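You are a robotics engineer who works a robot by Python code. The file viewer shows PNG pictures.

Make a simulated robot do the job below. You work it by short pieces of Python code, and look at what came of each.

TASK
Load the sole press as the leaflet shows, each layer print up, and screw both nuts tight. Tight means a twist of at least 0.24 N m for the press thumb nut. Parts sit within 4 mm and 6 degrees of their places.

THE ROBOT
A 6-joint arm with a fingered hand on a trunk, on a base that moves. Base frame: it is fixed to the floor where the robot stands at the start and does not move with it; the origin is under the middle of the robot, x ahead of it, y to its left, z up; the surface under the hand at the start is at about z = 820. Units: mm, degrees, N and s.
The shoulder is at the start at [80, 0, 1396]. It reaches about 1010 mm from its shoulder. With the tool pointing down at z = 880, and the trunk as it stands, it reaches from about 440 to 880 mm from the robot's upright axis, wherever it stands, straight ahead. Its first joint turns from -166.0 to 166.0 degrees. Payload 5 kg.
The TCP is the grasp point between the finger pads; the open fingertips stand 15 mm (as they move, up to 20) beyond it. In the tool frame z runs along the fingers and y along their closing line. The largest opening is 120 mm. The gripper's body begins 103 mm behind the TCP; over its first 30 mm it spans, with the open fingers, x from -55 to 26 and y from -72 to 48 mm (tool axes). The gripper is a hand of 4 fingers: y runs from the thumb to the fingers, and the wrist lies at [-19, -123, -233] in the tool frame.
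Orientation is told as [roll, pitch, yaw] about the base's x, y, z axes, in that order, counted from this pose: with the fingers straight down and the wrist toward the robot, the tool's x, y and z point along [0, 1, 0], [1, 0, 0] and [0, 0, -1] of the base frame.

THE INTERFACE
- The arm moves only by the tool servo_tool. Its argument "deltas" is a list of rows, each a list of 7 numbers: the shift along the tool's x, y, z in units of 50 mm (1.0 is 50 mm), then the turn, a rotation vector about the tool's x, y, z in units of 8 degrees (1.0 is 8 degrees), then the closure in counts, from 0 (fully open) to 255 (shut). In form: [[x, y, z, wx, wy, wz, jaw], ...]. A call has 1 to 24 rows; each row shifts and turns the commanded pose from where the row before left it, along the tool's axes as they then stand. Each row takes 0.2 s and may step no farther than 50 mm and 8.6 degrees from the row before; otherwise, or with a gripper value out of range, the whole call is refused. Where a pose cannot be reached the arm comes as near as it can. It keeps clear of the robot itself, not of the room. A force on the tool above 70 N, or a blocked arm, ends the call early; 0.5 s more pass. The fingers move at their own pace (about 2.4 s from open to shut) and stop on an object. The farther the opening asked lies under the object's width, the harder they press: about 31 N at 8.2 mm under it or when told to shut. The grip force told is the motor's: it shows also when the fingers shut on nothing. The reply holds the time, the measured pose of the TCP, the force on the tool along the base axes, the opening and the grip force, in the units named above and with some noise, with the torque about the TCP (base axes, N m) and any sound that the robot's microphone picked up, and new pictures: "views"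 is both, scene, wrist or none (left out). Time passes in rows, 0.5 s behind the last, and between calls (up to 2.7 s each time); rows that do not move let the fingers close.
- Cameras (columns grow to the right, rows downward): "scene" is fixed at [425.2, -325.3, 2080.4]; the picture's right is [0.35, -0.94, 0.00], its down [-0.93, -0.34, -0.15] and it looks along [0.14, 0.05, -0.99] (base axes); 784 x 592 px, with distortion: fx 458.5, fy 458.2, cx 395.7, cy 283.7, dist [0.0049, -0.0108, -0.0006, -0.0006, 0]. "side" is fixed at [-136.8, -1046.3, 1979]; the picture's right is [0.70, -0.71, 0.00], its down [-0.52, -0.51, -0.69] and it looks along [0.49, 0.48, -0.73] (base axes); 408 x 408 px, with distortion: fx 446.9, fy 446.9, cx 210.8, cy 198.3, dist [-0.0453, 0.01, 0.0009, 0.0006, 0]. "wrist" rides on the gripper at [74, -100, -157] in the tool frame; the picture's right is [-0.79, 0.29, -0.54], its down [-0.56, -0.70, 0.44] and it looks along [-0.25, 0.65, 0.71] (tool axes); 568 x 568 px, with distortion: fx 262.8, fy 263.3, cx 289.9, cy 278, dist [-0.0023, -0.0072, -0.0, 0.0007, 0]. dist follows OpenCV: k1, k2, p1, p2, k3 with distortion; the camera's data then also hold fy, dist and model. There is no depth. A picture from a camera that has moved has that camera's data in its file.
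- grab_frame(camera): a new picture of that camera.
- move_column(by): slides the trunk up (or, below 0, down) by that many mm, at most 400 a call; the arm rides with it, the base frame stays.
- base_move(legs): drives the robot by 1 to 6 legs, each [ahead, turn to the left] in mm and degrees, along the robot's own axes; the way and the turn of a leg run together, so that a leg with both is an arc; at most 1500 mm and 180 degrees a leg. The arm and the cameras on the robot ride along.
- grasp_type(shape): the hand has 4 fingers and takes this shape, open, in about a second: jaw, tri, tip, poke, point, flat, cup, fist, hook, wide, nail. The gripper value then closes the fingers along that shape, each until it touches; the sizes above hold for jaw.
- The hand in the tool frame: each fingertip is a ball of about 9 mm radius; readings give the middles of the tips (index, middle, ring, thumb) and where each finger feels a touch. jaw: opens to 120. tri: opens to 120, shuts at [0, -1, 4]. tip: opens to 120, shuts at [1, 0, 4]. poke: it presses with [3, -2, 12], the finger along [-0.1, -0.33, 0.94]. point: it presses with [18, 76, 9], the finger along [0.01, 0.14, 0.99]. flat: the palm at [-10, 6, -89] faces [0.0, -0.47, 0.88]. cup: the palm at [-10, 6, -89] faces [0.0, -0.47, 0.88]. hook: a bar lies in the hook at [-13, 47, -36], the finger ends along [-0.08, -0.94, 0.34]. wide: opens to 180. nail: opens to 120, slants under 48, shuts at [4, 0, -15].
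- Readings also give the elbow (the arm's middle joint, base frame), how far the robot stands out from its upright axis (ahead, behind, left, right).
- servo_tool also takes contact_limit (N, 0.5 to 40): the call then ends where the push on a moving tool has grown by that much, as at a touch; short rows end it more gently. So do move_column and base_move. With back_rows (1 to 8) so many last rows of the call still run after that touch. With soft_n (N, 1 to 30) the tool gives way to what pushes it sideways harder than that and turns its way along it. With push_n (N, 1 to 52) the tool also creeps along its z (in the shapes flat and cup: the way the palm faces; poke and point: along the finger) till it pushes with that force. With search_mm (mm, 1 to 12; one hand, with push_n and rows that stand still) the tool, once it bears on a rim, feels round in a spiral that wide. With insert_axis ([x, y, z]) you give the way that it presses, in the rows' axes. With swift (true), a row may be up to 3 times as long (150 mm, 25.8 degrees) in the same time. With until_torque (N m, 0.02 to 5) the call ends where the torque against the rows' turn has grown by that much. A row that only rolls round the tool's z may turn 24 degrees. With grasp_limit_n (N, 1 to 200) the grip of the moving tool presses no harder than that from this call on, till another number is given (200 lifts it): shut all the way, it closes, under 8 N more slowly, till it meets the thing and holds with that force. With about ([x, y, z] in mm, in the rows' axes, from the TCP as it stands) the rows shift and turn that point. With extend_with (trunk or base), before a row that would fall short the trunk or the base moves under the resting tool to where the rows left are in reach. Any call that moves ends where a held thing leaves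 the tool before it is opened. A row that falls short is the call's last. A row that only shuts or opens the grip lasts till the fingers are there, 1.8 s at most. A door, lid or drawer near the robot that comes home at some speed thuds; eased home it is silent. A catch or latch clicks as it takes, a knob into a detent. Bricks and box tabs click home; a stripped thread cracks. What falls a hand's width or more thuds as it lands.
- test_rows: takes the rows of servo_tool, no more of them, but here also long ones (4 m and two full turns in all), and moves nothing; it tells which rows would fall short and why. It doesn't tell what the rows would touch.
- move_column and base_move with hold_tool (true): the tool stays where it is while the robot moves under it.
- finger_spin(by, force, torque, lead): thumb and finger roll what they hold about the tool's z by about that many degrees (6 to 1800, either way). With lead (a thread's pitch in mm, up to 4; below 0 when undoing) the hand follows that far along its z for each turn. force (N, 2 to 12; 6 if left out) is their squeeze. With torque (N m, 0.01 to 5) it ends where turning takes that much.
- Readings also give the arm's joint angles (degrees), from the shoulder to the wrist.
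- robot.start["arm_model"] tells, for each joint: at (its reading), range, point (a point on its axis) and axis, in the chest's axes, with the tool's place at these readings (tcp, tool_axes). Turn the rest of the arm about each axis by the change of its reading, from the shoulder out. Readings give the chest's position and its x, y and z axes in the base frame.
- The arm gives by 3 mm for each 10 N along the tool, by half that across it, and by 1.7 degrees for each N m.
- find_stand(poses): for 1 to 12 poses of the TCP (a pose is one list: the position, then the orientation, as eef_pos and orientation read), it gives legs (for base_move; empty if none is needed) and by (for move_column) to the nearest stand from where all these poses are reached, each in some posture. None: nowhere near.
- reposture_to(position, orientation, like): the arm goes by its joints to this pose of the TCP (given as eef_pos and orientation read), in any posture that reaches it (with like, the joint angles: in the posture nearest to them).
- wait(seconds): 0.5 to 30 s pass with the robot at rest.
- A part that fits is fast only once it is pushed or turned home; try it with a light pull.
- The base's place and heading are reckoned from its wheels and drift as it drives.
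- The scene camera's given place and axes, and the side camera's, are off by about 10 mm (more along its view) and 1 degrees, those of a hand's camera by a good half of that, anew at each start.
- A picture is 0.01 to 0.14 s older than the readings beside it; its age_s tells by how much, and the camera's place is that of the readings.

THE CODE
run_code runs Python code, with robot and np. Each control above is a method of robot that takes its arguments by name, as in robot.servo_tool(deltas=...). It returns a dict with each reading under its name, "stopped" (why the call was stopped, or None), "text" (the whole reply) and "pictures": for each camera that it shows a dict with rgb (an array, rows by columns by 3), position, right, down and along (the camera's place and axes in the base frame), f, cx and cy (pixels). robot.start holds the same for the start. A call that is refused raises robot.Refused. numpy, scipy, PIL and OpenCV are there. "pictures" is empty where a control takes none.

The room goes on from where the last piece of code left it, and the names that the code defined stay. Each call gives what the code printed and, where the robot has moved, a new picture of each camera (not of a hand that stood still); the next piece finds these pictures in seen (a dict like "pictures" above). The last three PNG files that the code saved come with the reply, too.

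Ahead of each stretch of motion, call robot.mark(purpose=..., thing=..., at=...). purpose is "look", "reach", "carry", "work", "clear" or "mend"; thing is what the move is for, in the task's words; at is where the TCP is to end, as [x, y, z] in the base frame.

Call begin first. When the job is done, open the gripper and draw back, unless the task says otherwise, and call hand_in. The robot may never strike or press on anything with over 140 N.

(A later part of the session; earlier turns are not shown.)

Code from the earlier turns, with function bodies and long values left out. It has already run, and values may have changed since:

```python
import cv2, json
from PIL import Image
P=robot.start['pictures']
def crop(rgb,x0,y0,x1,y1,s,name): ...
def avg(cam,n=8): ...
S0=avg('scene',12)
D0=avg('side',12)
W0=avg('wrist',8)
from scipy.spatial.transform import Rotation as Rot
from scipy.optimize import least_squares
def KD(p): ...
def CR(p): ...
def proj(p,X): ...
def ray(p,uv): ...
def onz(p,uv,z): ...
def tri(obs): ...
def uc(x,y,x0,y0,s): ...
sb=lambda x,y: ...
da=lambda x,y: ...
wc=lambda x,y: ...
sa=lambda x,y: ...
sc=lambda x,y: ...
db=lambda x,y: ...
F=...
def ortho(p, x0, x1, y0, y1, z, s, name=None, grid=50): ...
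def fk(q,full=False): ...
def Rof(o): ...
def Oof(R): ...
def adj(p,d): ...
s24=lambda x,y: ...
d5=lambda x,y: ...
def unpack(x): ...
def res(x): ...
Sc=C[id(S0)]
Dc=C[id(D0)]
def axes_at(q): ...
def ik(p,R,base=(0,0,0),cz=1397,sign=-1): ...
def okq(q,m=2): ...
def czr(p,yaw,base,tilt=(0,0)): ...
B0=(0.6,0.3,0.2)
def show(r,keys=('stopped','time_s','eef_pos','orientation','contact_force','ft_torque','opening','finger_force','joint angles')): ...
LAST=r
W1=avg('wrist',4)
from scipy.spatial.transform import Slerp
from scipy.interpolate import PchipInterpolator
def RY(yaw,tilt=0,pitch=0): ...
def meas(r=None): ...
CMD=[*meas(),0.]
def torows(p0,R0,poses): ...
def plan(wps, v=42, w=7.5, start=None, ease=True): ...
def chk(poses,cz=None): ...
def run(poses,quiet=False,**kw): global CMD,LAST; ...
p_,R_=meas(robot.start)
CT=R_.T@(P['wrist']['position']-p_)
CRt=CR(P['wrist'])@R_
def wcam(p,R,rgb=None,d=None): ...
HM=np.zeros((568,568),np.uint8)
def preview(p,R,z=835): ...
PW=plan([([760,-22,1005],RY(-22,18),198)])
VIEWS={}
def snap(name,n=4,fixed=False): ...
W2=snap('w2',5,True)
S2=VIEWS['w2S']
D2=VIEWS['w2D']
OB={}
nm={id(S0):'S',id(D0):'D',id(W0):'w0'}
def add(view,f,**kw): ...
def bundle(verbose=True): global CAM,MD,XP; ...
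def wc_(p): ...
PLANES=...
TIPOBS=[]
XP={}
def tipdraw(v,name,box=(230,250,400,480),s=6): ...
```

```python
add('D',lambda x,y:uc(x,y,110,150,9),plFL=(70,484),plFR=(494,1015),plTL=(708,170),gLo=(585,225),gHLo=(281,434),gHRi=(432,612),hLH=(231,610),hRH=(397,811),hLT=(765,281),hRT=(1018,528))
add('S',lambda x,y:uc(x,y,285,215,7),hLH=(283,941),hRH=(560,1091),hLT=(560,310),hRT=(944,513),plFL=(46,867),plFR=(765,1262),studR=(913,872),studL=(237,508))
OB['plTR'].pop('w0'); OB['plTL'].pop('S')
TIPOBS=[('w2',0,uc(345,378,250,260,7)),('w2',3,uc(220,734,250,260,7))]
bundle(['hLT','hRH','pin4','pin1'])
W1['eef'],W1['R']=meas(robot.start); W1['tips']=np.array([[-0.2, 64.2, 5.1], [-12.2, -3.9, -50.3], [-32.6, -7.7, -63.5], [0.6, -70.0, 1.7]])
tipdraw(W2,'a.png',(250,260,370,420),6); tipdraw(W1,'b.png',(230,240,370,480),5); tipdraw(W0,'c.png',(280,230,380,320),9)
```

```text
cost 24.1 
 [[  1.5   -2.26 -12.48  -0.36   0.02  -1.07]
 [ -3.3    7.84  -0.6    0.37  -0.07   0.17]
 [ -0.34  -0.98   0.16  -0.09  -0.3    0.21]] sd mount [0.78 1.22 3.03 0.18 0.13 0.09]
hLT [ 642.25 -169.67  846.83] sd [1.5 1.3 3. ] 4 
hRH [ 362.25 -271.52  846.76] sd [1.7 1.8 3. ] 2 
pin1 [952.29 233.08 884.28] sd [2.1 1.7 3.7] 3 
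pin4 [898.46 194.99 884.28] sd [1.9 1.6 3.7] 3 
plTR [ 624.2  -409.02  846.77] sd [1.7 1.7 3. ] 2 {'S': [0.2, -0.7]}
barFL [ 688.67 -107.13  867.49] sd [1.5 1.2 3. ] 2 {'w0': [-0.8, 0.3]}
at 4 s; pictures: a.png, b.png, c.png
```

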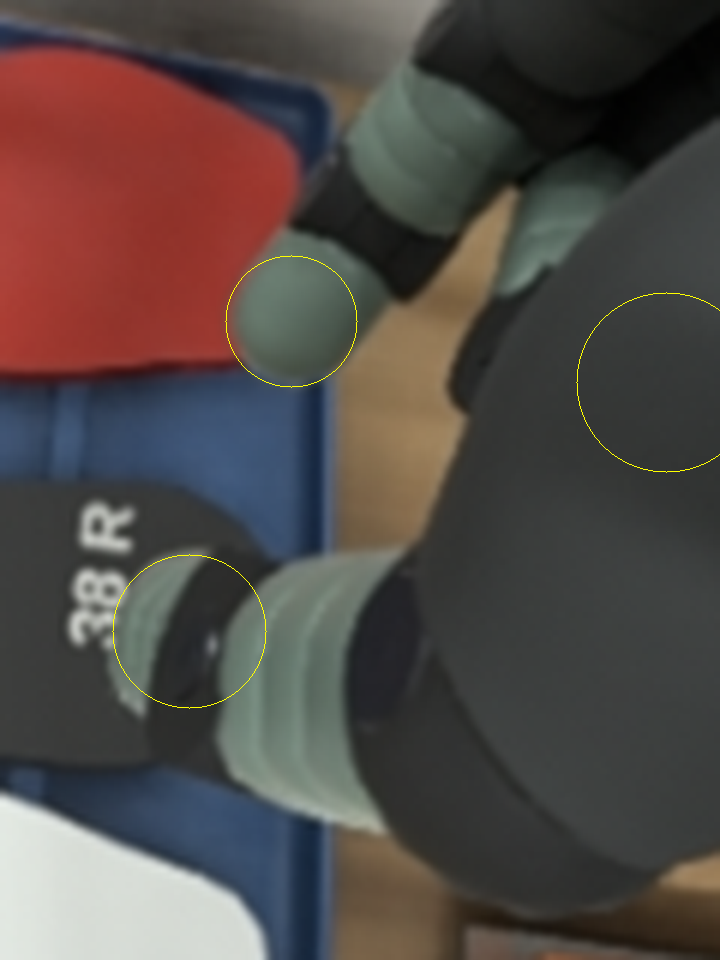

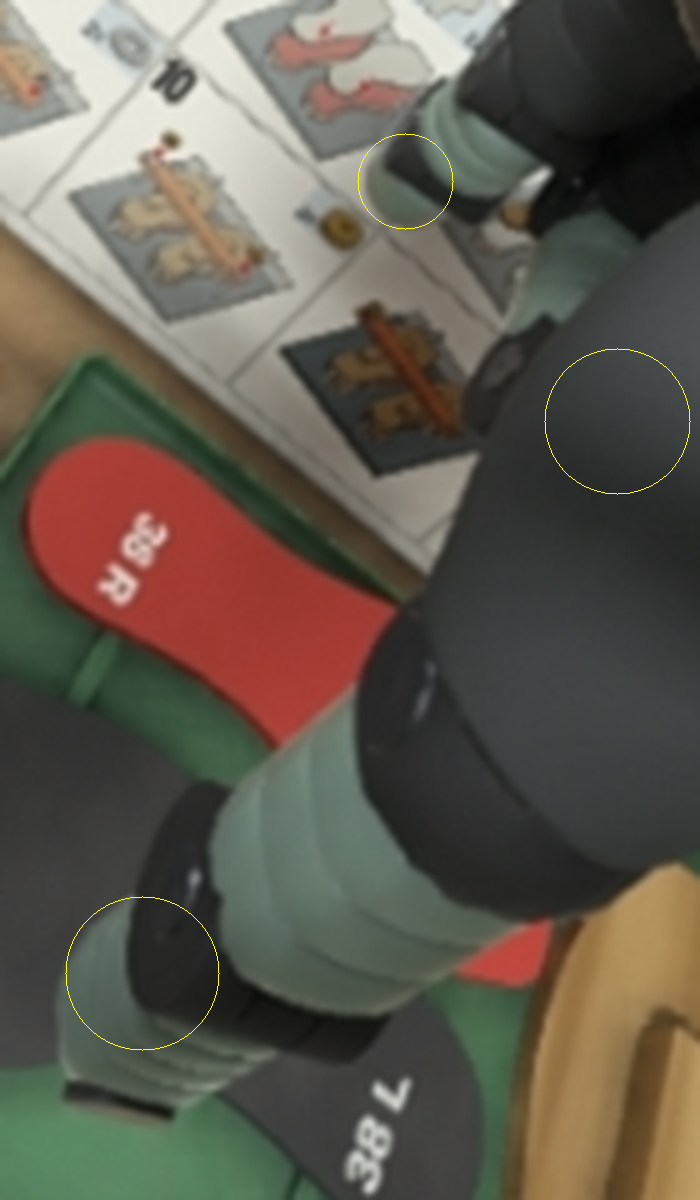

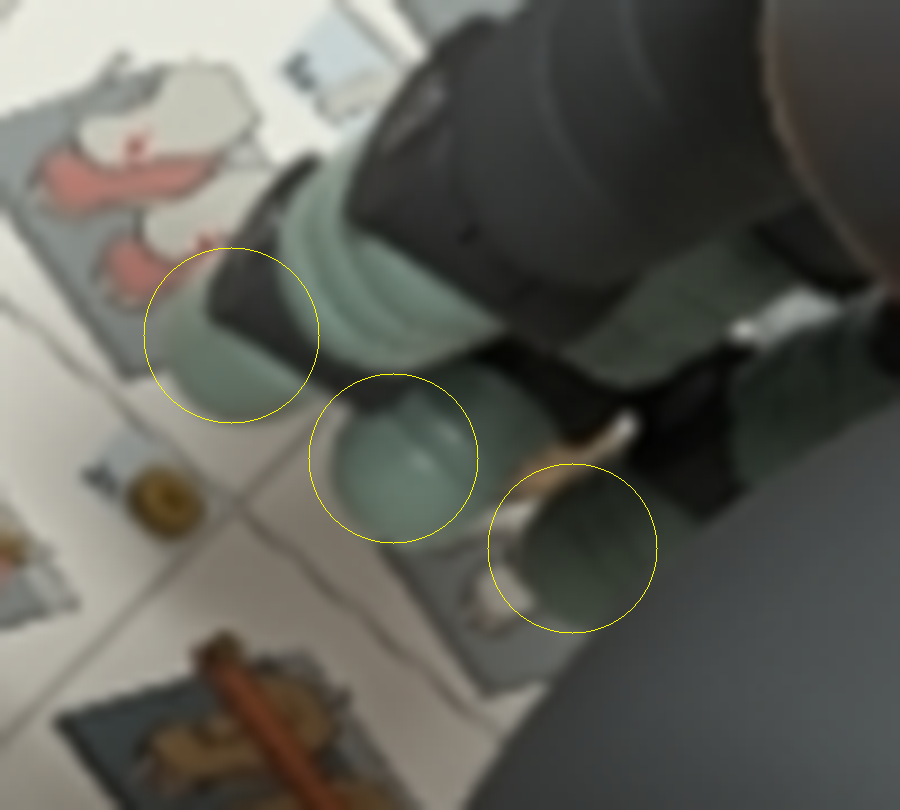

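```python
PIN=np.array([0.8,-0.5,4.6]); RP=RY(-35,30)
def col(by,**kw):
    global LAST,CMD
    z0=LAST['chest position'][2]; r=robot.move_column(by=float(by),**kw); LAST=r
    if not kw.get('hold_tool'): CMD=[CMD[0]+[0,0,by],CMD[1],CMD[2]]
    show(r); print('  err',meas()[0]-CMD[0]); return r
g=np.r_[XP['pin4'][:2],917.]-RP@PIN
PW=plan([(g+[0,0,50],RP,198)]); chk(PW)
run(PW); col(-50)
W3=snap('w3',5); tipdraw(W3,'a.png',(170,230,370,430),6)
c=wc_(W3); print({k:proj(c,XP[k]) for k in ('pin1','pin2','pin3','pin4')})
```

```text
8 rows; q min [-13.  30.   0.  55. -13. -82.  26.] max [  5.  45.   0.  93.   3. -56.  62.]
stopped=None | time_s=5.9 | eef_pos=[894.7, 193.3, 971.0] | orientation=[30.0, 0.1, -34.7] | contact_force=[0.6, 0.1, 0.3] | ft_torque=[0.0, -0.01, 0.03] | opening=25.3 | finger_force=0.0 | joint angles=[-13.4, 45.0, 0.0, 56.0, -12.5, -56.4, 61.0] | cz 1397.0
  err [-2.46  1.05  0.42] [0.06 0.08 0.3 ]
stopped=None | time_s=7.1 | eef_pos=[895.1, 192.4, 919.5] | orientation=[30.1, 0.1, -34.7] | contact_force=[0.1, -0.7, -0.2] | ft_torque=[0.01, -0.03, 0.0] | opening=25.3 | finger_force=0.1 | joint angles=[-13.4, 44.9, 0.0, 56.0, -12.5, -56.2, 61.1] | cz 1346.3
  err [-2.06  0.15 -1.08]
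{'pin1': array([230.54, 310.76]), 'pin2': array([277.26, 304.97]), 'pin3': array([233.19, 359.85]), 'pin4': array([286.14, 351.74])}
at 7 s; pictures: scene, wrist, side, a.png
```

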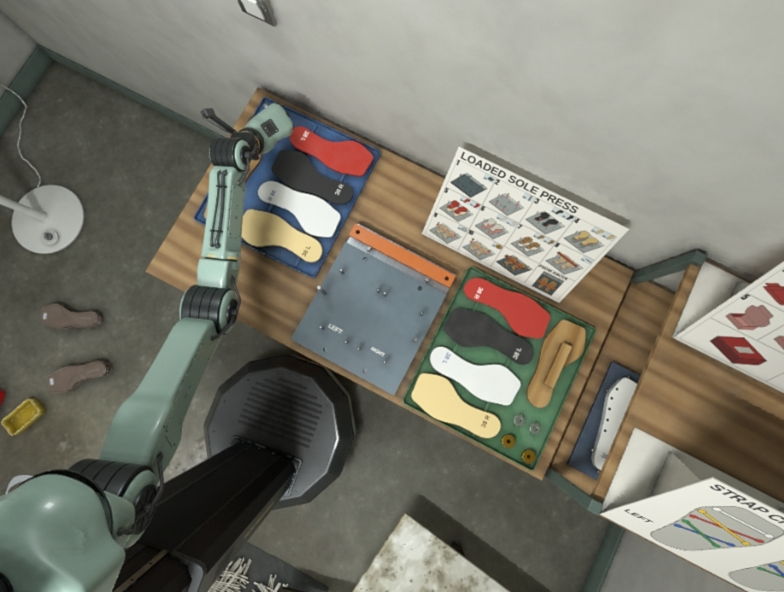

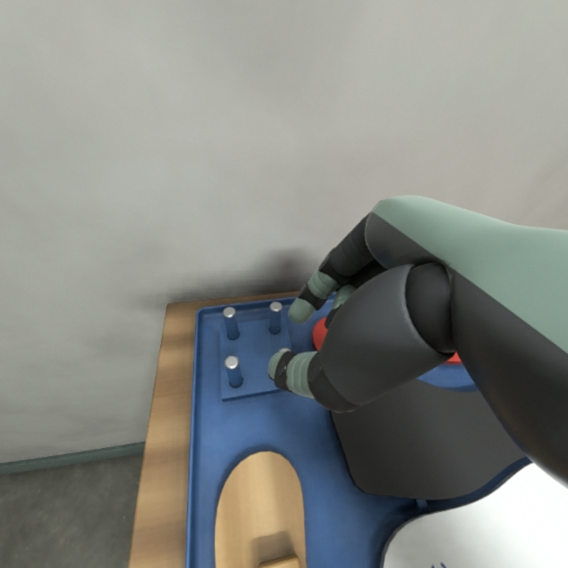

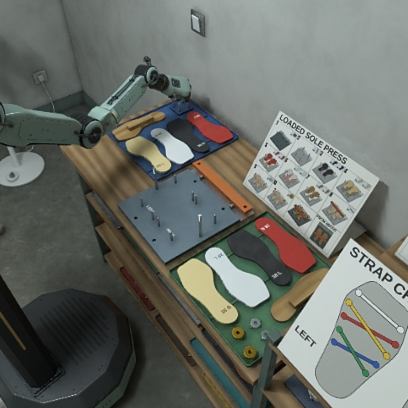

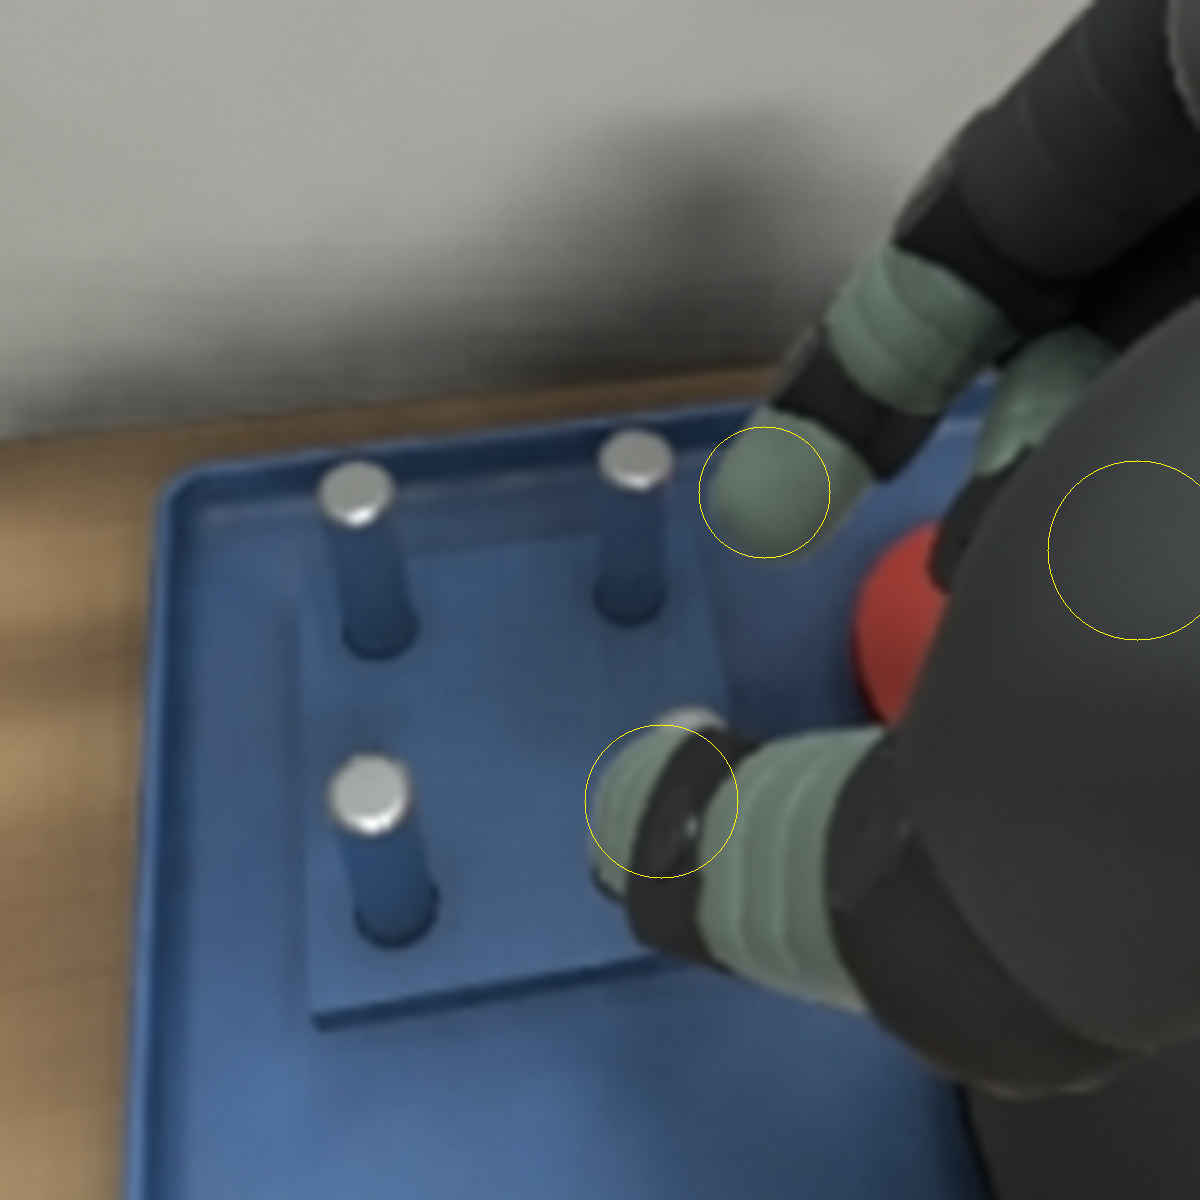

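```python
add('w3',lambda x,y:uc(x,y,170,230,6),pin1=(356,491),pin2=(636,458),pin3=(370,792),pin4=(691,745),blkFL=(312,1018))
OB['tabBL']['w3']=np.array([167.,303.5])
TIPOBS+=[('w3',0,uc(772,494,170,230,6)),('w0',0,uc(240,340,280,230,9)),('w0',1,uc(410,466,280,230,9))]
bundle(['hLT','hRT','hLH','hRH','pin4','pin3','pin2','pin1','blkFL','tabBL','barL','barR'])
c=CAM['w3']; a=onz(c,[uc(328,792,170,230,6),uc(413,792,170,230,6)],XP['pin3'][2]); print('dia',np.linalg.norm(a[0]-a[1]))
a=onz(c,[uc(354,910,170,230,6),uc(439,900,170,230,6),uc(396,905,170,230,6)],XP['blkFL'][2]); print('hole',np.linalg.norm(a[0]-a[1]),a[2])
c=CAM['w2']; a=onz(c,[uc(399,690,290,330,4),uc(440,702,290,330,4),uc(416,666,290,330,4),uc(423,726,290,330,4)],XP['hLT'][2]); print('plate hole',np.linalg.norm(a[0]-a[1]),np.linalg.norm(a[2]-a[3]))
```

```text
cost 37.8 
 [[ -1.76  -5.78 -14.86  -0.15  -0.13  -1.04]
 [ -1.76   7.2   -3.36   0.47  -0.03   0.19]
 [ -0.21  -2.07   0.8   -0.31  -0.5    0.2 ]] sd mount [0.68 0.79 2.26 0.15 0.11 0.08]
hLT [ 641.92 -168.82  846.02] sd [1.4 1.1 2. ] 4 
hRT [ 616.55 -334.71  845.92] sd [1.5 1.2 2. ] 4 
hLH [ 379.93 -153.36  845.94] sd [1.5 1.5 2. ] 2 
hRH [ 362.25 -270.72  845.93] sd [1.6 1.5 2. ] 2 
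barL [ 703.2  -126.86  866.59] sd [1.3 1.  2. ] 4 
barR [ 661.87 -393.13  866.58] sd [1.6 1.1 2. ] 3 
pin1 [953.23 235.21 882.65] sd [1.4 0.9 2.2] 4 
pin2 [948.11 190.74 882.51] sd [1.3 0.8 2.2] 5 
pin3 [904.08 241.23 882.63] sd [1.3 0.9 2.2] 4 
pin4 [898.51 196.78 882.66] sd [1.3 0.8 2.2] 4 
blkFL [891.11 256.19 840.17] sd [1.3 1.  2.5] 2 {'w2': [-1.6, 0.1]}
tabBL [1025.2   304.52  824.33] sd [1.9 1.2 2.8] 3 
plTR [ 624.28 -407.78  845.93] sd [1.5 1.5 2. ] 2 {'S': [0.1, -0.8]}
barFL [ 688.43 -106.38  866.6 ] sd [1.4 1.  2. ] 2 {'w0': [-0.7, 0.4]}
dia 11.545636609694386
hole 13.190543662592066 [904.18 241.45 840.17]
plate hole 12.286254615113114 12.699432003669779
at 7 s; pictures: none, as the robot has not moved
```

```python
def sync():
    global CMD
    CMD=[*meas(),CMD[2]]
def go(wps,v=42,w=7.5,tail=(),ease=True,**kw):
    sync(); PW=plan(wps,v,w,ease=ease); PW+= [(PW[-1][0],PW[-1][1],j) for j in tail]; return run(PW,**kw)
def grip(j,n=1,**kw):
    global LAST
    r=robot.servo_tool(deltas=[[0,0,0,0,0,0,float(j)]]*n,**kw); LAST=r; CMD[2]=j; show(r); print('  tips',r['fingertips'],{k:v for k,v in r.items() if 'touch' in k or 'sound' in k}); return r
g=np.r_[XP['pin4'][:2],871.5]-RP@PIN
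r=go([(g,RP,198)],v=20)
if not r['stopped'] and np.linalg.norm(r['contact_force'])<3:
    r=grip(255); print(r['text'])
W4=snap('w4',3); tipdraw(W4,'a.png',(220,260,360,400),8)
```

```text
stopped=None | time_s=8.3 | eef_pos=[898.9, 194.6, 875.7] | orientation=[30.1, 0.1, -35.2] | contact_force=[-1.0, 0.4, 1.6] | ft_torque=[-0.01, -0.02, 0.02] | opening=25.3 | finger_force=0.0 | joint angles=[-13.7, 45.6, 0.0, 47.3, -14.6, -48.7, 64.3] | cz 1346.3
  err [1.7  0.56 0.62] [ 0.14  0.02 -0.2 ]
stopped=None | time_s=9.8 | eef_pos=[899.2, 194.7, 875.2] | orientation=[30.1, 0.1, -35.2] | contact_force=[-1.0, 0.3, 0.9] | ft_torque=[0.01, -0.02, -0.03] | opening=7.3 | finger_force=31.4 | joint angles=[-13.7, 45.7, 0.0, 47.1, -14.6, -48.6, 64.4] | cz 1346.3
  tips [[2.6, 12.3, 4.5], [-11.1, -4.4, -62.3], [-32.3, -7.6, -70.6], [-2.1, -11.1, 1.8]] {'touch': [[2.1, 7.4, 3.5], None, None, [-1.4, -5.2, 3.5]]}
time_s: 9.8
eef_pos: [899.2, 194.7, 875.2]
orientation: [30.1, 0.1, -35.2]
contact_force: [-1.0, 0.3, 0.9]
mean force: [0.16, 0.05, 0.12]
ft_torque: [0.01, -0.02, -0.03]
opening: 7.3
finger_force: 31.4
shape: tip
fingertips: [[2.6, 12.3, 4.5], [-11.1, -4.4, -62.3], [-32.3, -7.6, -70.6], [-2.1, -11.1, 1.8]]
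touch: [[2.1, 7.4, 3.5], -, -, [-1.4, -5.2, 3.5]]
joint angles: [-13.7, 45.7, 0.0, 47.1, -14.6, -48.6, 64.4]
elbow: [388.3, 75.8, 1091.0]
joints allow a turn about the tool's z of: [30.0, -60.0]
trunk travel left (down, up): [-625.0, 215.0]
robot x, y, heading: [0.6, 0.3, 0.2]
stands out: [934.0, 296.0, 338.0, 338.0]
chest position: [-0.4, 0.5, 1346.3]
chest axes: [[1.0, 0.0, -0.0001], [0.0, 1.0, -0.0001], [0.0001, 0.0001, 1.0]]
at 10 s; pictures: scene, wrist, side, a.png
```

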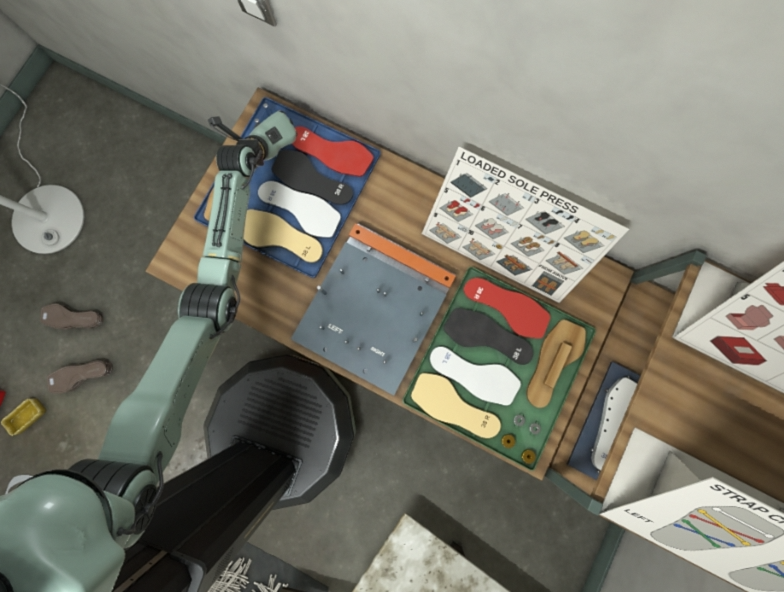

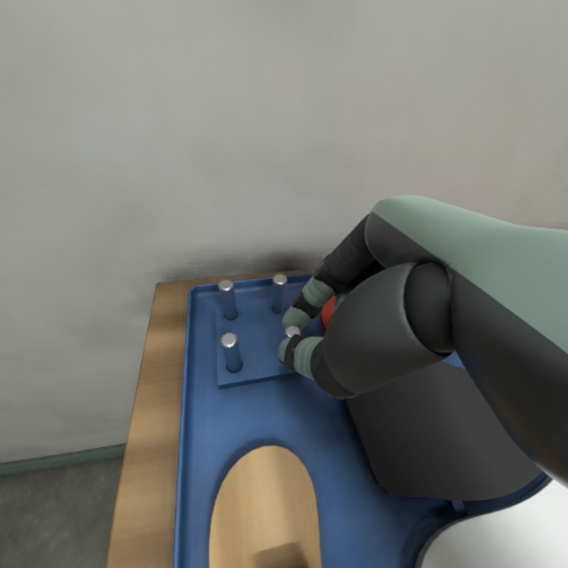

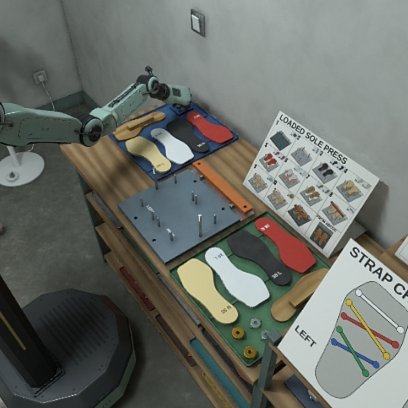

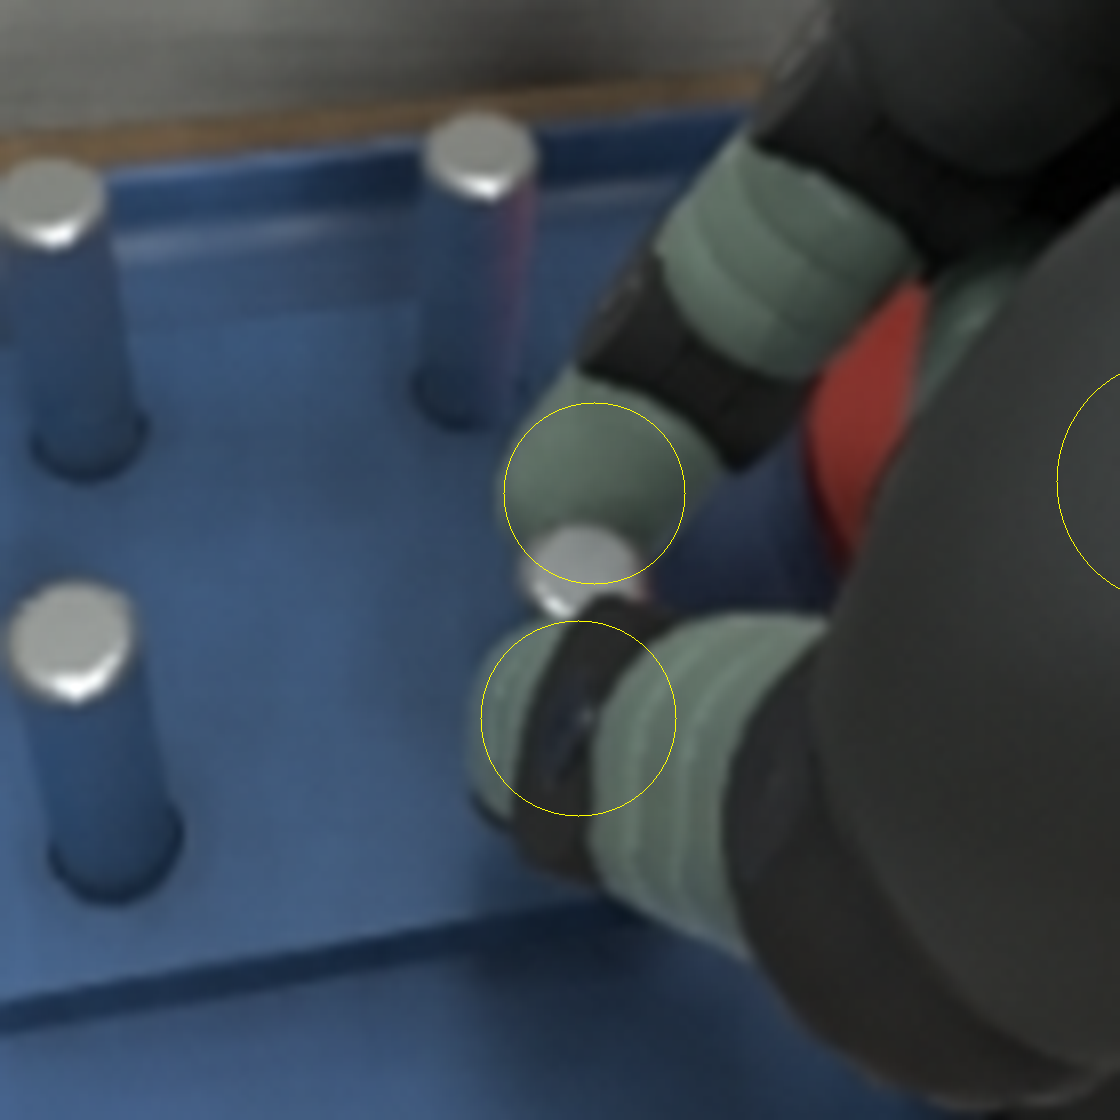

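```python
add('w4',lambda x,y:uc(x,y,220,260,8),pin1=(50,198),pin2=(481,152),pin3=(71,636))
OB['blkFL'].pop('w2')
bundle(['hLH','hRH','pin4','pin3','pin2','pin1'])
p,R=meas(); print('axis by touch',p+R@[.35,1.1,3.5], 'top',onz(CAM['w4'],uc(583,570,220,260,8),XP['pin4'][2]))
TIPB=R.T@(np.r_[XP['pin4'][:2],828]-p); PAX=R.T@[0,0,-1.]; print(TIPB,PAX)
for h in ('hLH','hRH'):
  for yaw in (-20,-30,-35,-45):
    Rr=RY(yaw,30)
    print(h,yaw,[np.round(ik(np.r_[XP[h][:2],z]-Rr@TIPB,Rr,B0,1346)[[1,3,4,5,6]]).astype(int).tolist() for z in (832,870,910,965)])
```

```text
cost 36.3 
 [[ -2.75  -5.98 -14.82  -0.13  -0.17  -1.06]
 [ -2.08   7.83  -3.22   0.46  -0.04   0.17]
 [ -0.16  -1.86   0.5   -0.26  -0.48   0.23]] sd mount [0.65 0.78 2.26 0.14 0.11 0.08]
hLH [ 380.02 -153.21  846.23] sd [1.5 1.5 2. ] 2 
hRH [ 362.3  -270.54  846.22] sd [1.6 1.5 2. ] 2 
pin1 [953.97 235.56 882.54] sd [1.3 0.8 2.1] 5 
pin2 [948.64 191.06 882.46] sd [1.3 0.8 2.1] 6 
pin3 [904.49 241.65 882.48] sd [1.2 0.8 2.1] 5 
pin4 [898.89 197.   882.53] sd [1.3 0.8 2.1] 4 
plTR [ 624.28 -407.62  846.22] sd [1.5 1.4 2. ] 2 {'S': [0.1, -0.8]}
barFL [ 688.46 -106.29  867.02] sd [1.4 1.  2. ] 2 {'w0': [-0.7, 0.4]}
axis by touch [901.28 195.75 872.35] top [898.22 196.6  882.53]
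[-22.2   -1.49  41.69] [-0.5   0.    0.87]
hLH -20 [[-11, 130, 44, -99, -14], [-8, 135, 46, -104, -9], [-4, 139, 47, -110, -2], [3, 144, 51, -118, 7]]
hLH -30 [[-16, 134, 40, -92, -7], [-13, 139, 40, -98, -3], [-9, 143, 41, -104, 3], [-1, 149, 44, -114, 12]]
hLH -35 [[-18, 136, 37, -88, -4], [-15, 141, 37, -94, 1], [-11, 145, 38, -101, 6], [-3, 151, 40, -112, 15]]
hLH -45 [[-22, 139, 30, -80, 6], [-20, 144, 29, -87, 10], [-15, 149, 29, -95, 14], [-7, 155, 31, -108, 22]]
hRH -20 [[3, 116, 48, -106, -21], [5, 120, 50, -110, -16], [9, 124, 52, -115, -10], [14, 128, 56, -120, -1]]
hRH -30 [[-1, 121, 45, -100, -15], [1, 125, 46, -105, -10], [5, 129, 48, -110, -4], [11, 133, 51, -117, 4]]
hRH -35 [[-3, 123, 43, -97, -12], [-1, 127, 44, -102, -7], [3, 131, 45, -108, -1], [9, 136, 48, -115, 7]]
hRH -45 [[-8, 127, 38, -91, -4], [-5, 132, 38, -97, 0], [-1, 136, 39, -103, 5], [5, 141, 42, -111, 13]]
at 10 s; pictures: none, as the robot has not moved
```

```python
import inspect
EXTRA=[]   # (key, axis list, values, sd): direct measurements by touch
def bundle(verbose=True):
    global CAM,XP,MD
    wv=sorted({v for o in OB.values() for v in o if v not in ('S','D')})
    keys=[k for k in OB if len(OB[k])>=2 or any(k in g for g in PLANES)]
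    def cams(x):
        C={'S':adj(S0,x[0:6]),'D':adj(D0,x[6:12])}
        for i,v in enumerate(wv):
            M=CR(VIEWS[v]); e=x[18+6*i:24+6*i]; C[v]=adj(VIEWS[v],np.r_[M.T@x[12:15]+e[:3],M.T@x[15:18]+e[3:]])
        return C
    n0=18+6*len(wv)
    byv={v:[(i,OB[k][v]) for i,k in enumerate(keys) if v in OB[k]] for v in ['S','D']+wv}
    def res(x):
        C=cams(x); Xs=x[n0:].reshape(-1,3); X=dict(zip(keys,Xs))
        r=[x[0:3]/10,x[3:6]/.7,x[6:9]/10,x[9:12]/.7,x[12:15]/4,x[15:18]/.4,(x[18:n0].reshape(-1,6)/[.35,.35,.35,.06,.06,.06]).ravel()]
        for v,o in byv.items():
            if o: r.append(((proj(C[v],Xs[[i for i,_ in o]])-np.array([u for _,u in o]))/.3).ravel())
        for g in PLANES:
            z=np.array([X[k][2] for k in g if k in X]); r.append((z-z.mean())/.2)
        for v,i,uv in TIPOBS:
            if v in C: r.append((proj(C[v],VIEWS[v]['eef']+VIEWS[v]['R']@VIEWS[v]['tips'][i])-uv)/1.5)
        for k,ax,val,s in EXTRA: r.append((X[k][ax]-val)/s)
        return np.concatenate(r)
    C0={'S':Sc,'D':Dc,**VIEWS}
    X0=[XP[k] if k in XP else tri([(C0[v],uv) for v,uv in OB[k].items()])[0] if len(OB[k])>1 else onz(C0[list(OB[k])[0]],list(OB[k].values())[0],860) for k in keys]
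    sol=least_squares(res,np.r_[np.zeros(n0),np.ravel(X0)],loss='soft_l1',x_scale='jac'); CAM=cams(sol.x); XP=dict(zip(keys,sol.x[n0:].reshape(-1,3))); MD=sol.x[12:18]
    sd=np.sqrt(np.diag(np.linalg.inv(sol.jac.T@sol.jac)))
    print('cost',round(sol.cost,1),'\n',sol.x[:18].reshape(3,6),'sd mount',sd[12:18])
    for i,k in enumerate(keys):
        e={v:np.round(proj(CAM[v],XP[k])-uv,1).tolist() for v,uv in OB[k].items()}
        bad={v:a for v,a in e.items() if np.hypot(*a)>.7}
        if verbose is True or bad or (verbose and k in verbose): print(k,XP[k],'sd',np.round(sd[n0+3*i:n0+3*i+3],1),len(e),bad or '')
p,R=meas(); ax=p+R@[.3,.8,3.3]
EXTRA+=[('pin4',[0,1],ax[:2],.6),('tabBL',[2],820.,3.)]
bundle(['hLH','hRH','pin4','pin3','pin2','pin1','tabBL'])
PG=(p.copy(),R.copy())
TIPB=R.T@(np.r_[XP['pin4'][:2],XP['pin4'][2]-55]-p); print(TIPB)
RH=Rot.from_euler('z',-3,degrees=True).as_matrix()@R
tg=np.r_[XP['hRH'][:2],XP['hRH'][2]+28]-RH@TIPB
robot.mark(purpose='carry',thing='pin',at=list(map(float,tg-[0,0,42])))
r=col(55)
W5=snap('w5',3); tipdraw(W5,'a.png',(200,260,360,430),7)
```

```text
cost 33.5 
 [[ -0.63  -6.31 -16.77  -0.21  -0.18  -1.  ]
 [ -0.18   5.85  -4.69   0.4   -0.06   0.22]
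 [ -0.13  -1.15   4.14  -0.19  -0.43   0.16]] sd mount [0.71 0.96 1.44 0.16 0.12 0.09]
hLH [ 381.98 -155.02  843.2 ] sd [1.2 1.3 1.7] 2 
hRH [ 364.38 -272.43  843.19] sd [1.3 1.4 1.7] 2 
pin1 [955.74 234.48 879.48] sd [0.8 0.6 1.4] 5 
pin2 [950.48 189.98 879.42] sd [0.7 0.5 1.4] 6 
pin3 [906.25 240.54 879.41] sd [0.7 0.6 1.4] 5 
pin4 [900.79 195.9  879.46] sd [0.6 0.5 1.4] 4 
tabBL [1027.95  303.96  820.87] sd [1.4 1.1 1.9] 3 
plTR [ 626.68 -409.46  843.19] sd [1.3 1.3 1.7] 2 {'S': [0.1, -0.8]}
barFL [ 690.6  -107.67  863.97] sd [1.1 0.8 1.6] 2 {'w0': [-0.8, 0.3]}
[-23.8    0.69  44.84]
stopped=None | time_s=11.0 | eef_pos=[898.5, 194.6, 929.1] | orientation=[30.0, 0.1, -35.2] | contact_force=[0.2, 0.4, -0.3] | ft_torque=[0.01, 0.01, 0.01] | opening=6.8 | finger_force=30.8 | joint angles=[-13.6, 45.7, 0.0, 47.2, -14.6, -48.6, 64.4] | cz 1401.5
  err [ 1.3   0.56 -0.98]
at 11 s; pictures: scene, wrist, side, a.png
```

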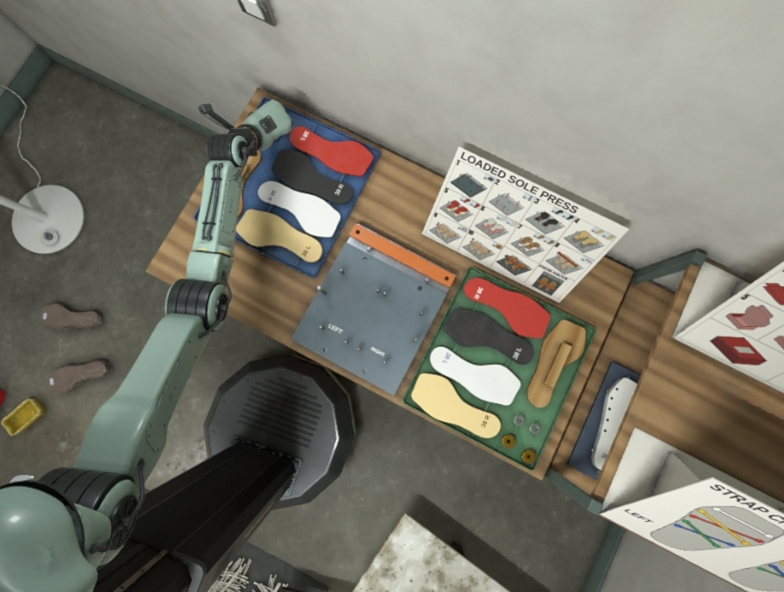

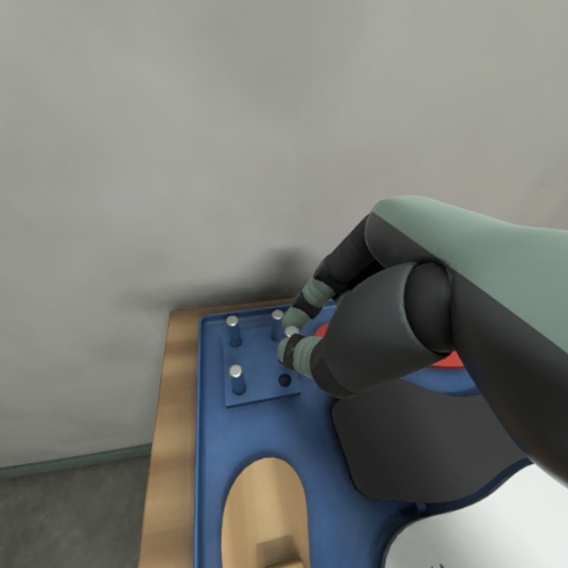

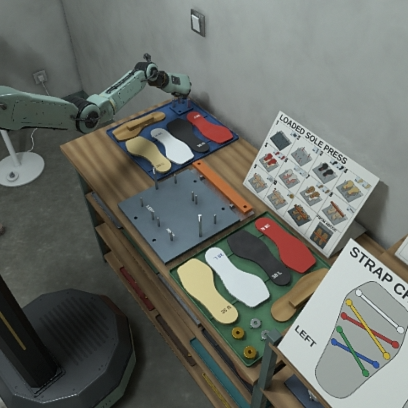

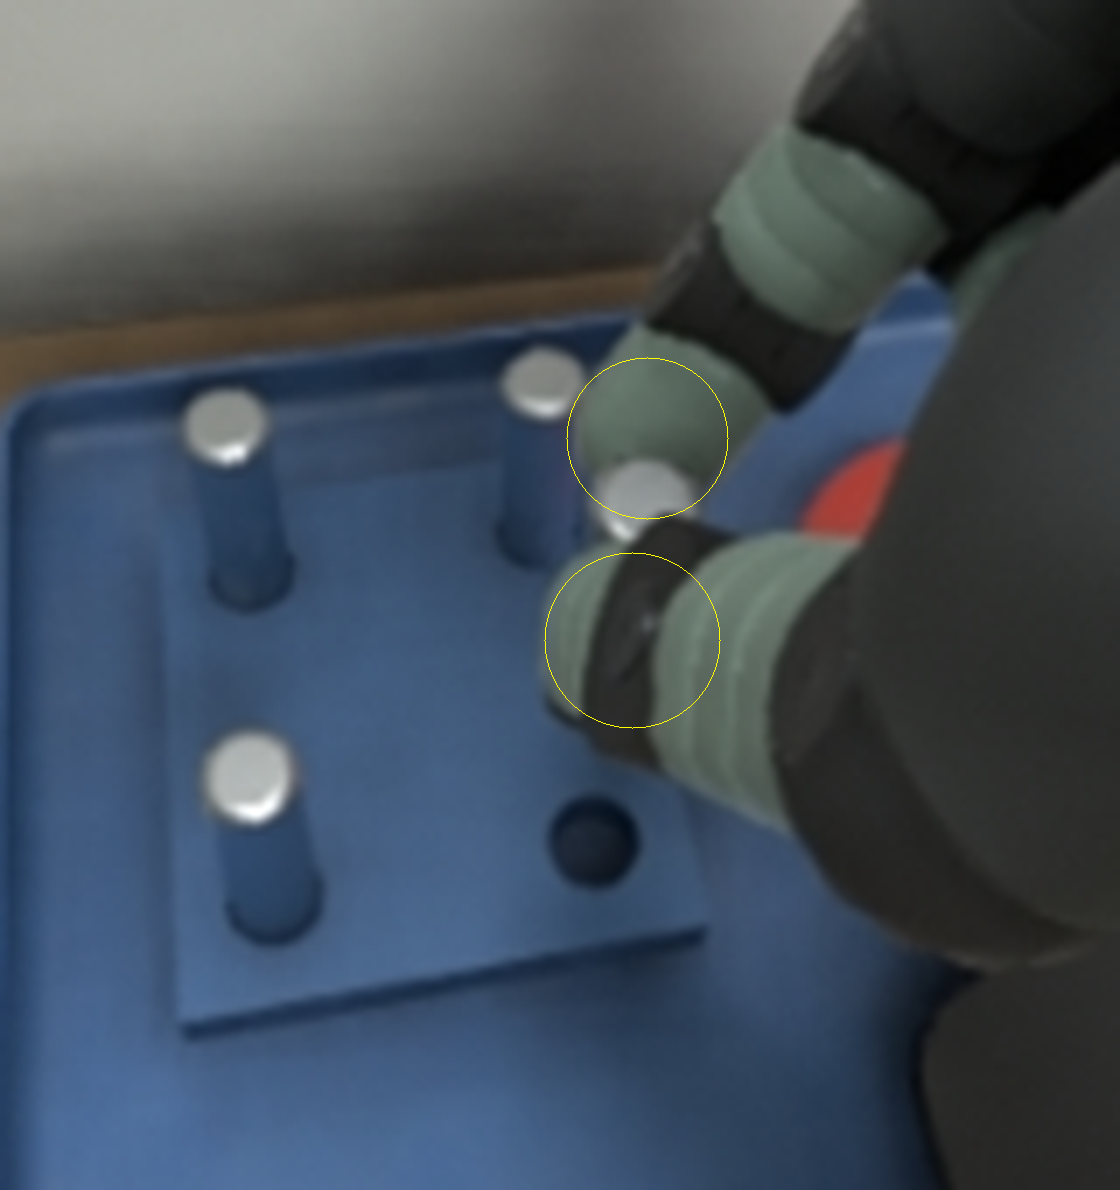

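```python
add('w5',lambda x,y:uc(x,y,200,260,7),pin1=(226,423),pin2=(544,380),pin3=(250,774),blkFL=(181,1027),blkFR=(706,927))
p,R=meas(); RH=RY(-35,30)
tg=np.r_[XP['hRH'][:2],XP['hRH'][2]+42]-RH@TIPB
sync(); PW=plan([([760,75,1000],RH,255),([510,-145,1018],RH,255),(tg+[15,14,35],RH,255),(tg,RH,255)]); chk(PW)
r=run(PW)
W6=snap('w6',5,True); tipdraw(W6,'a.png',(200,260,360,430),7); crop(VIEWS['w6D']['rgb'],110,170,220,280,10,'b.png')
c=wc_(W6); print({k:proj(c,XP[k]) for k in ('hRH','hLH')})
```

```text
20 rows; q min [ -13.   -3.    0.   56.  -13. -100.  -12.] max [ 72.  42.   0. 135.  43. -53.  62.]
stopped=None | time_s=15.6 | eef_pos=[361.0, -273.4, 939.2] | orientation=[29.8, -0.2, -35.1] | contact_force=[-0.6, -0.2, -0.4] | ft_torque=[-0.01, 0.04, -0.01] | opening=7.1 | finger_force=31.3 | joint angles=[71.7, -3.3, 0.0, 123.8, 43.4, -97.8, -11.3] | cz 1401.6
  err [-1.77  0.11  3.27] [-0.28 -0.05 -0.1 ]
{'hRH': array([285.16, 379.43]), 'hLH': array([160.8, 396.9])}
at 16 s; pictures: scene, wrist, side, a.png, b.png
```

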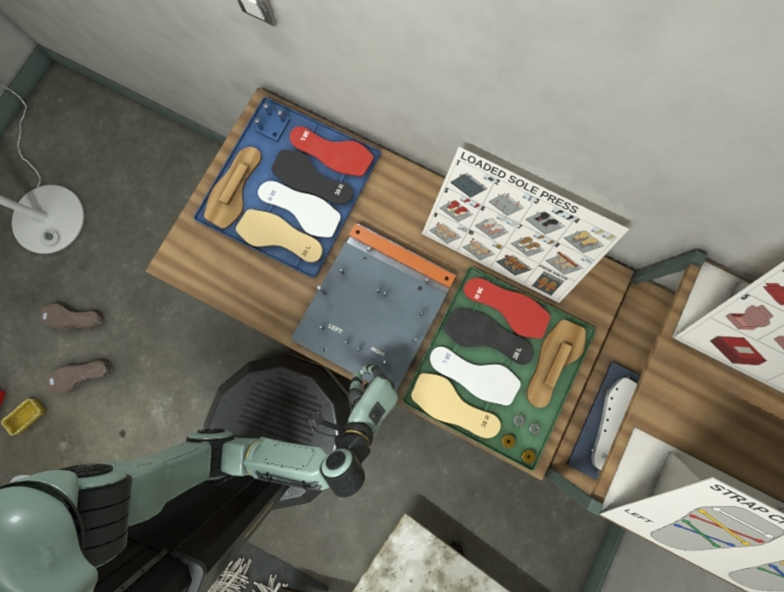

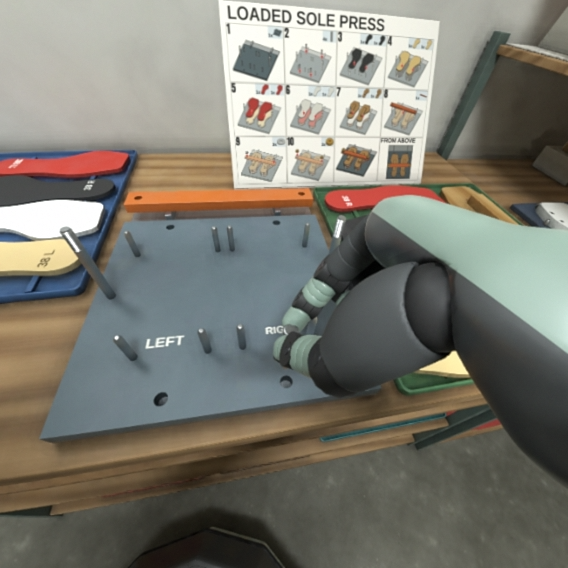

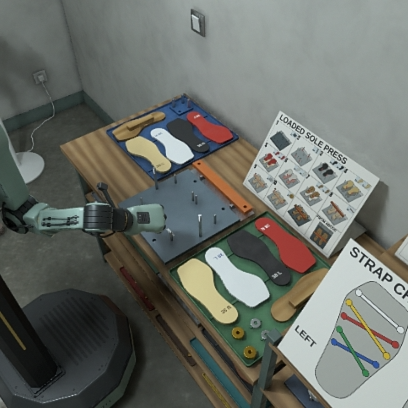

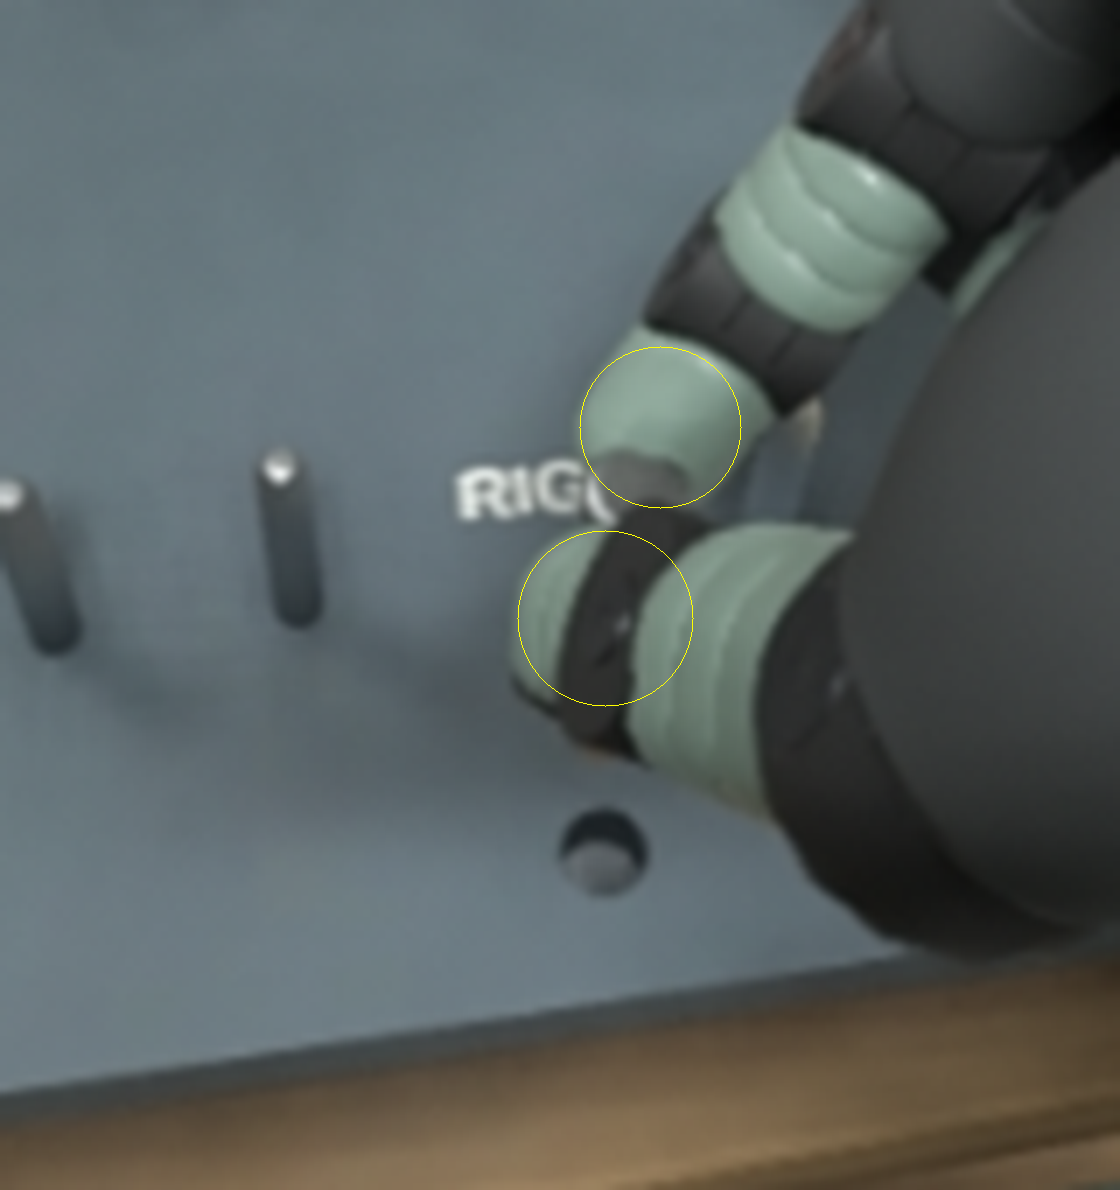

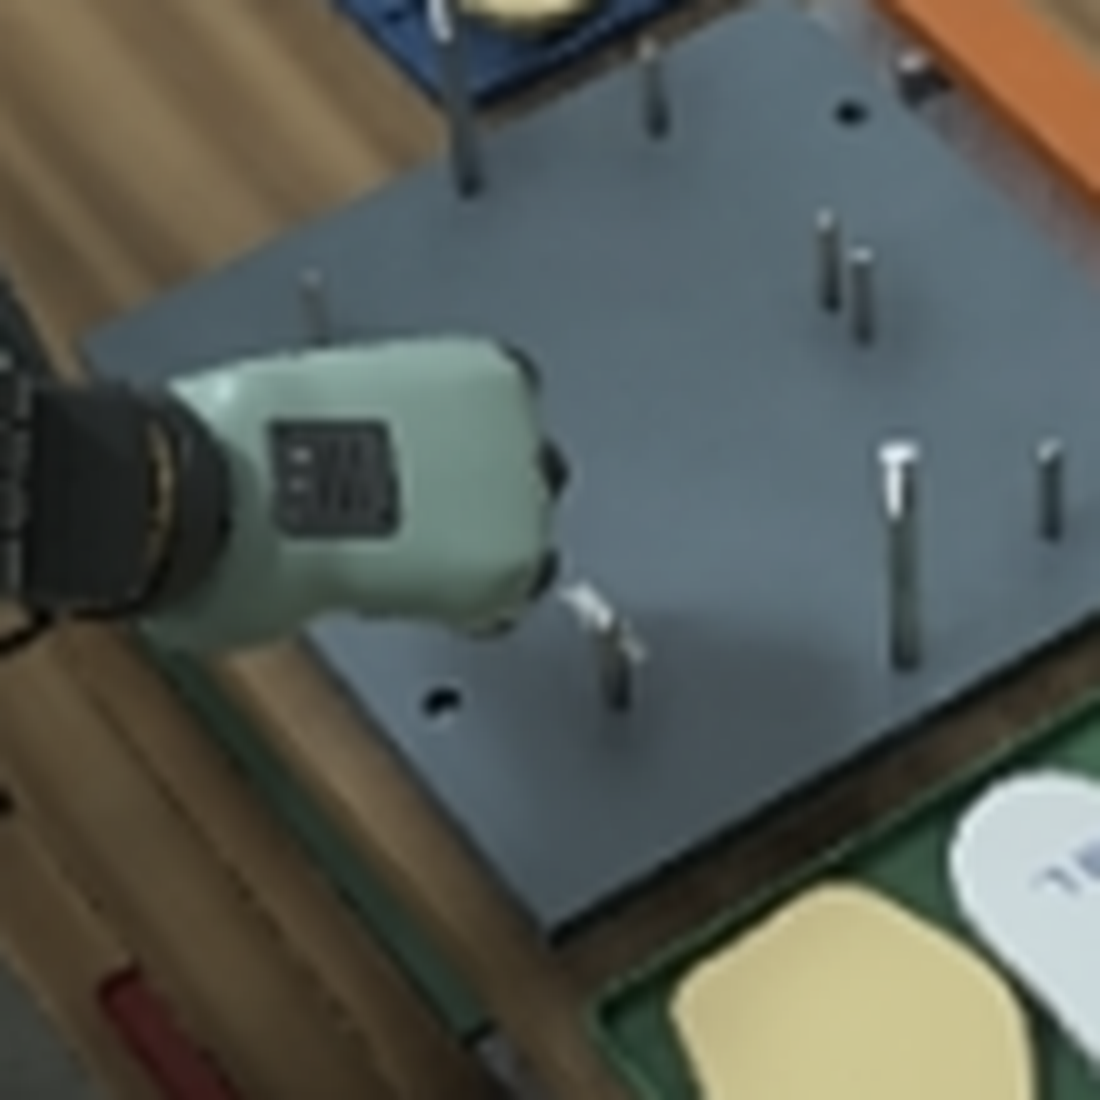

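```python
print(LAST['text']); print(W5['tips'])
crop(W6['rgb'],30,180,350,450,4.5,'a.png'); crop(VIEWS['w6S']['rgb'],335,340,405,410,14,'b.png'); crop(W6['rgb'],210,0,450,200,6,'c.png')
```

```text
time_s: 15.6
eef_pos: [361.0, -273.4, 939.2]
orientation: [29.8, -0.2, -35.1]
contact_force: [-0.6, -0.2, -0.4]
ft_torque: [-0.01, 0.04, -0.01]
opening: 7.1
finger_force: 31.3
shape: tip
fingertips: [[2.6, 12.3, 4.5], [-10.9, -2.7, -70.5], [-33.6, -4.7, -77.4], [2.2, -12.1, 2.8]]
touch: [[2.9, 6.7, 4.0], -, -, [1.6, -5.3, 3.7]]
joint angles: [71.7, -3.3, 0.0, 123.8, 43.4, -97.8, -11.3]
elbow: [82.7, -15.7, 993.3]
joints allow a turn about the tool's z of: [60.0, -60.0]
trunk travel left (down, up): [-680.0, 160.0]
robot x, y, heading: [0.6, 0.3, 0.2]
stands out: [396.0, 296.0, 338.0, 379.0]
chest position: [0.9, 0.5, 1401.6]
chest axes: [[1.0, 0.0, -0.0001], [0.0, 1.0, 0.0002], [0.0001, -0.0002, 1.0]]
[[  2.6  12.3   4.5]
 [-11.6  -3.1 -68.8]
 [-33.6  -4.7 -77.4]
 [ -2.1 -11.1   1.8]]
at 16 s; pictures: a.png, b.png, c.png
```

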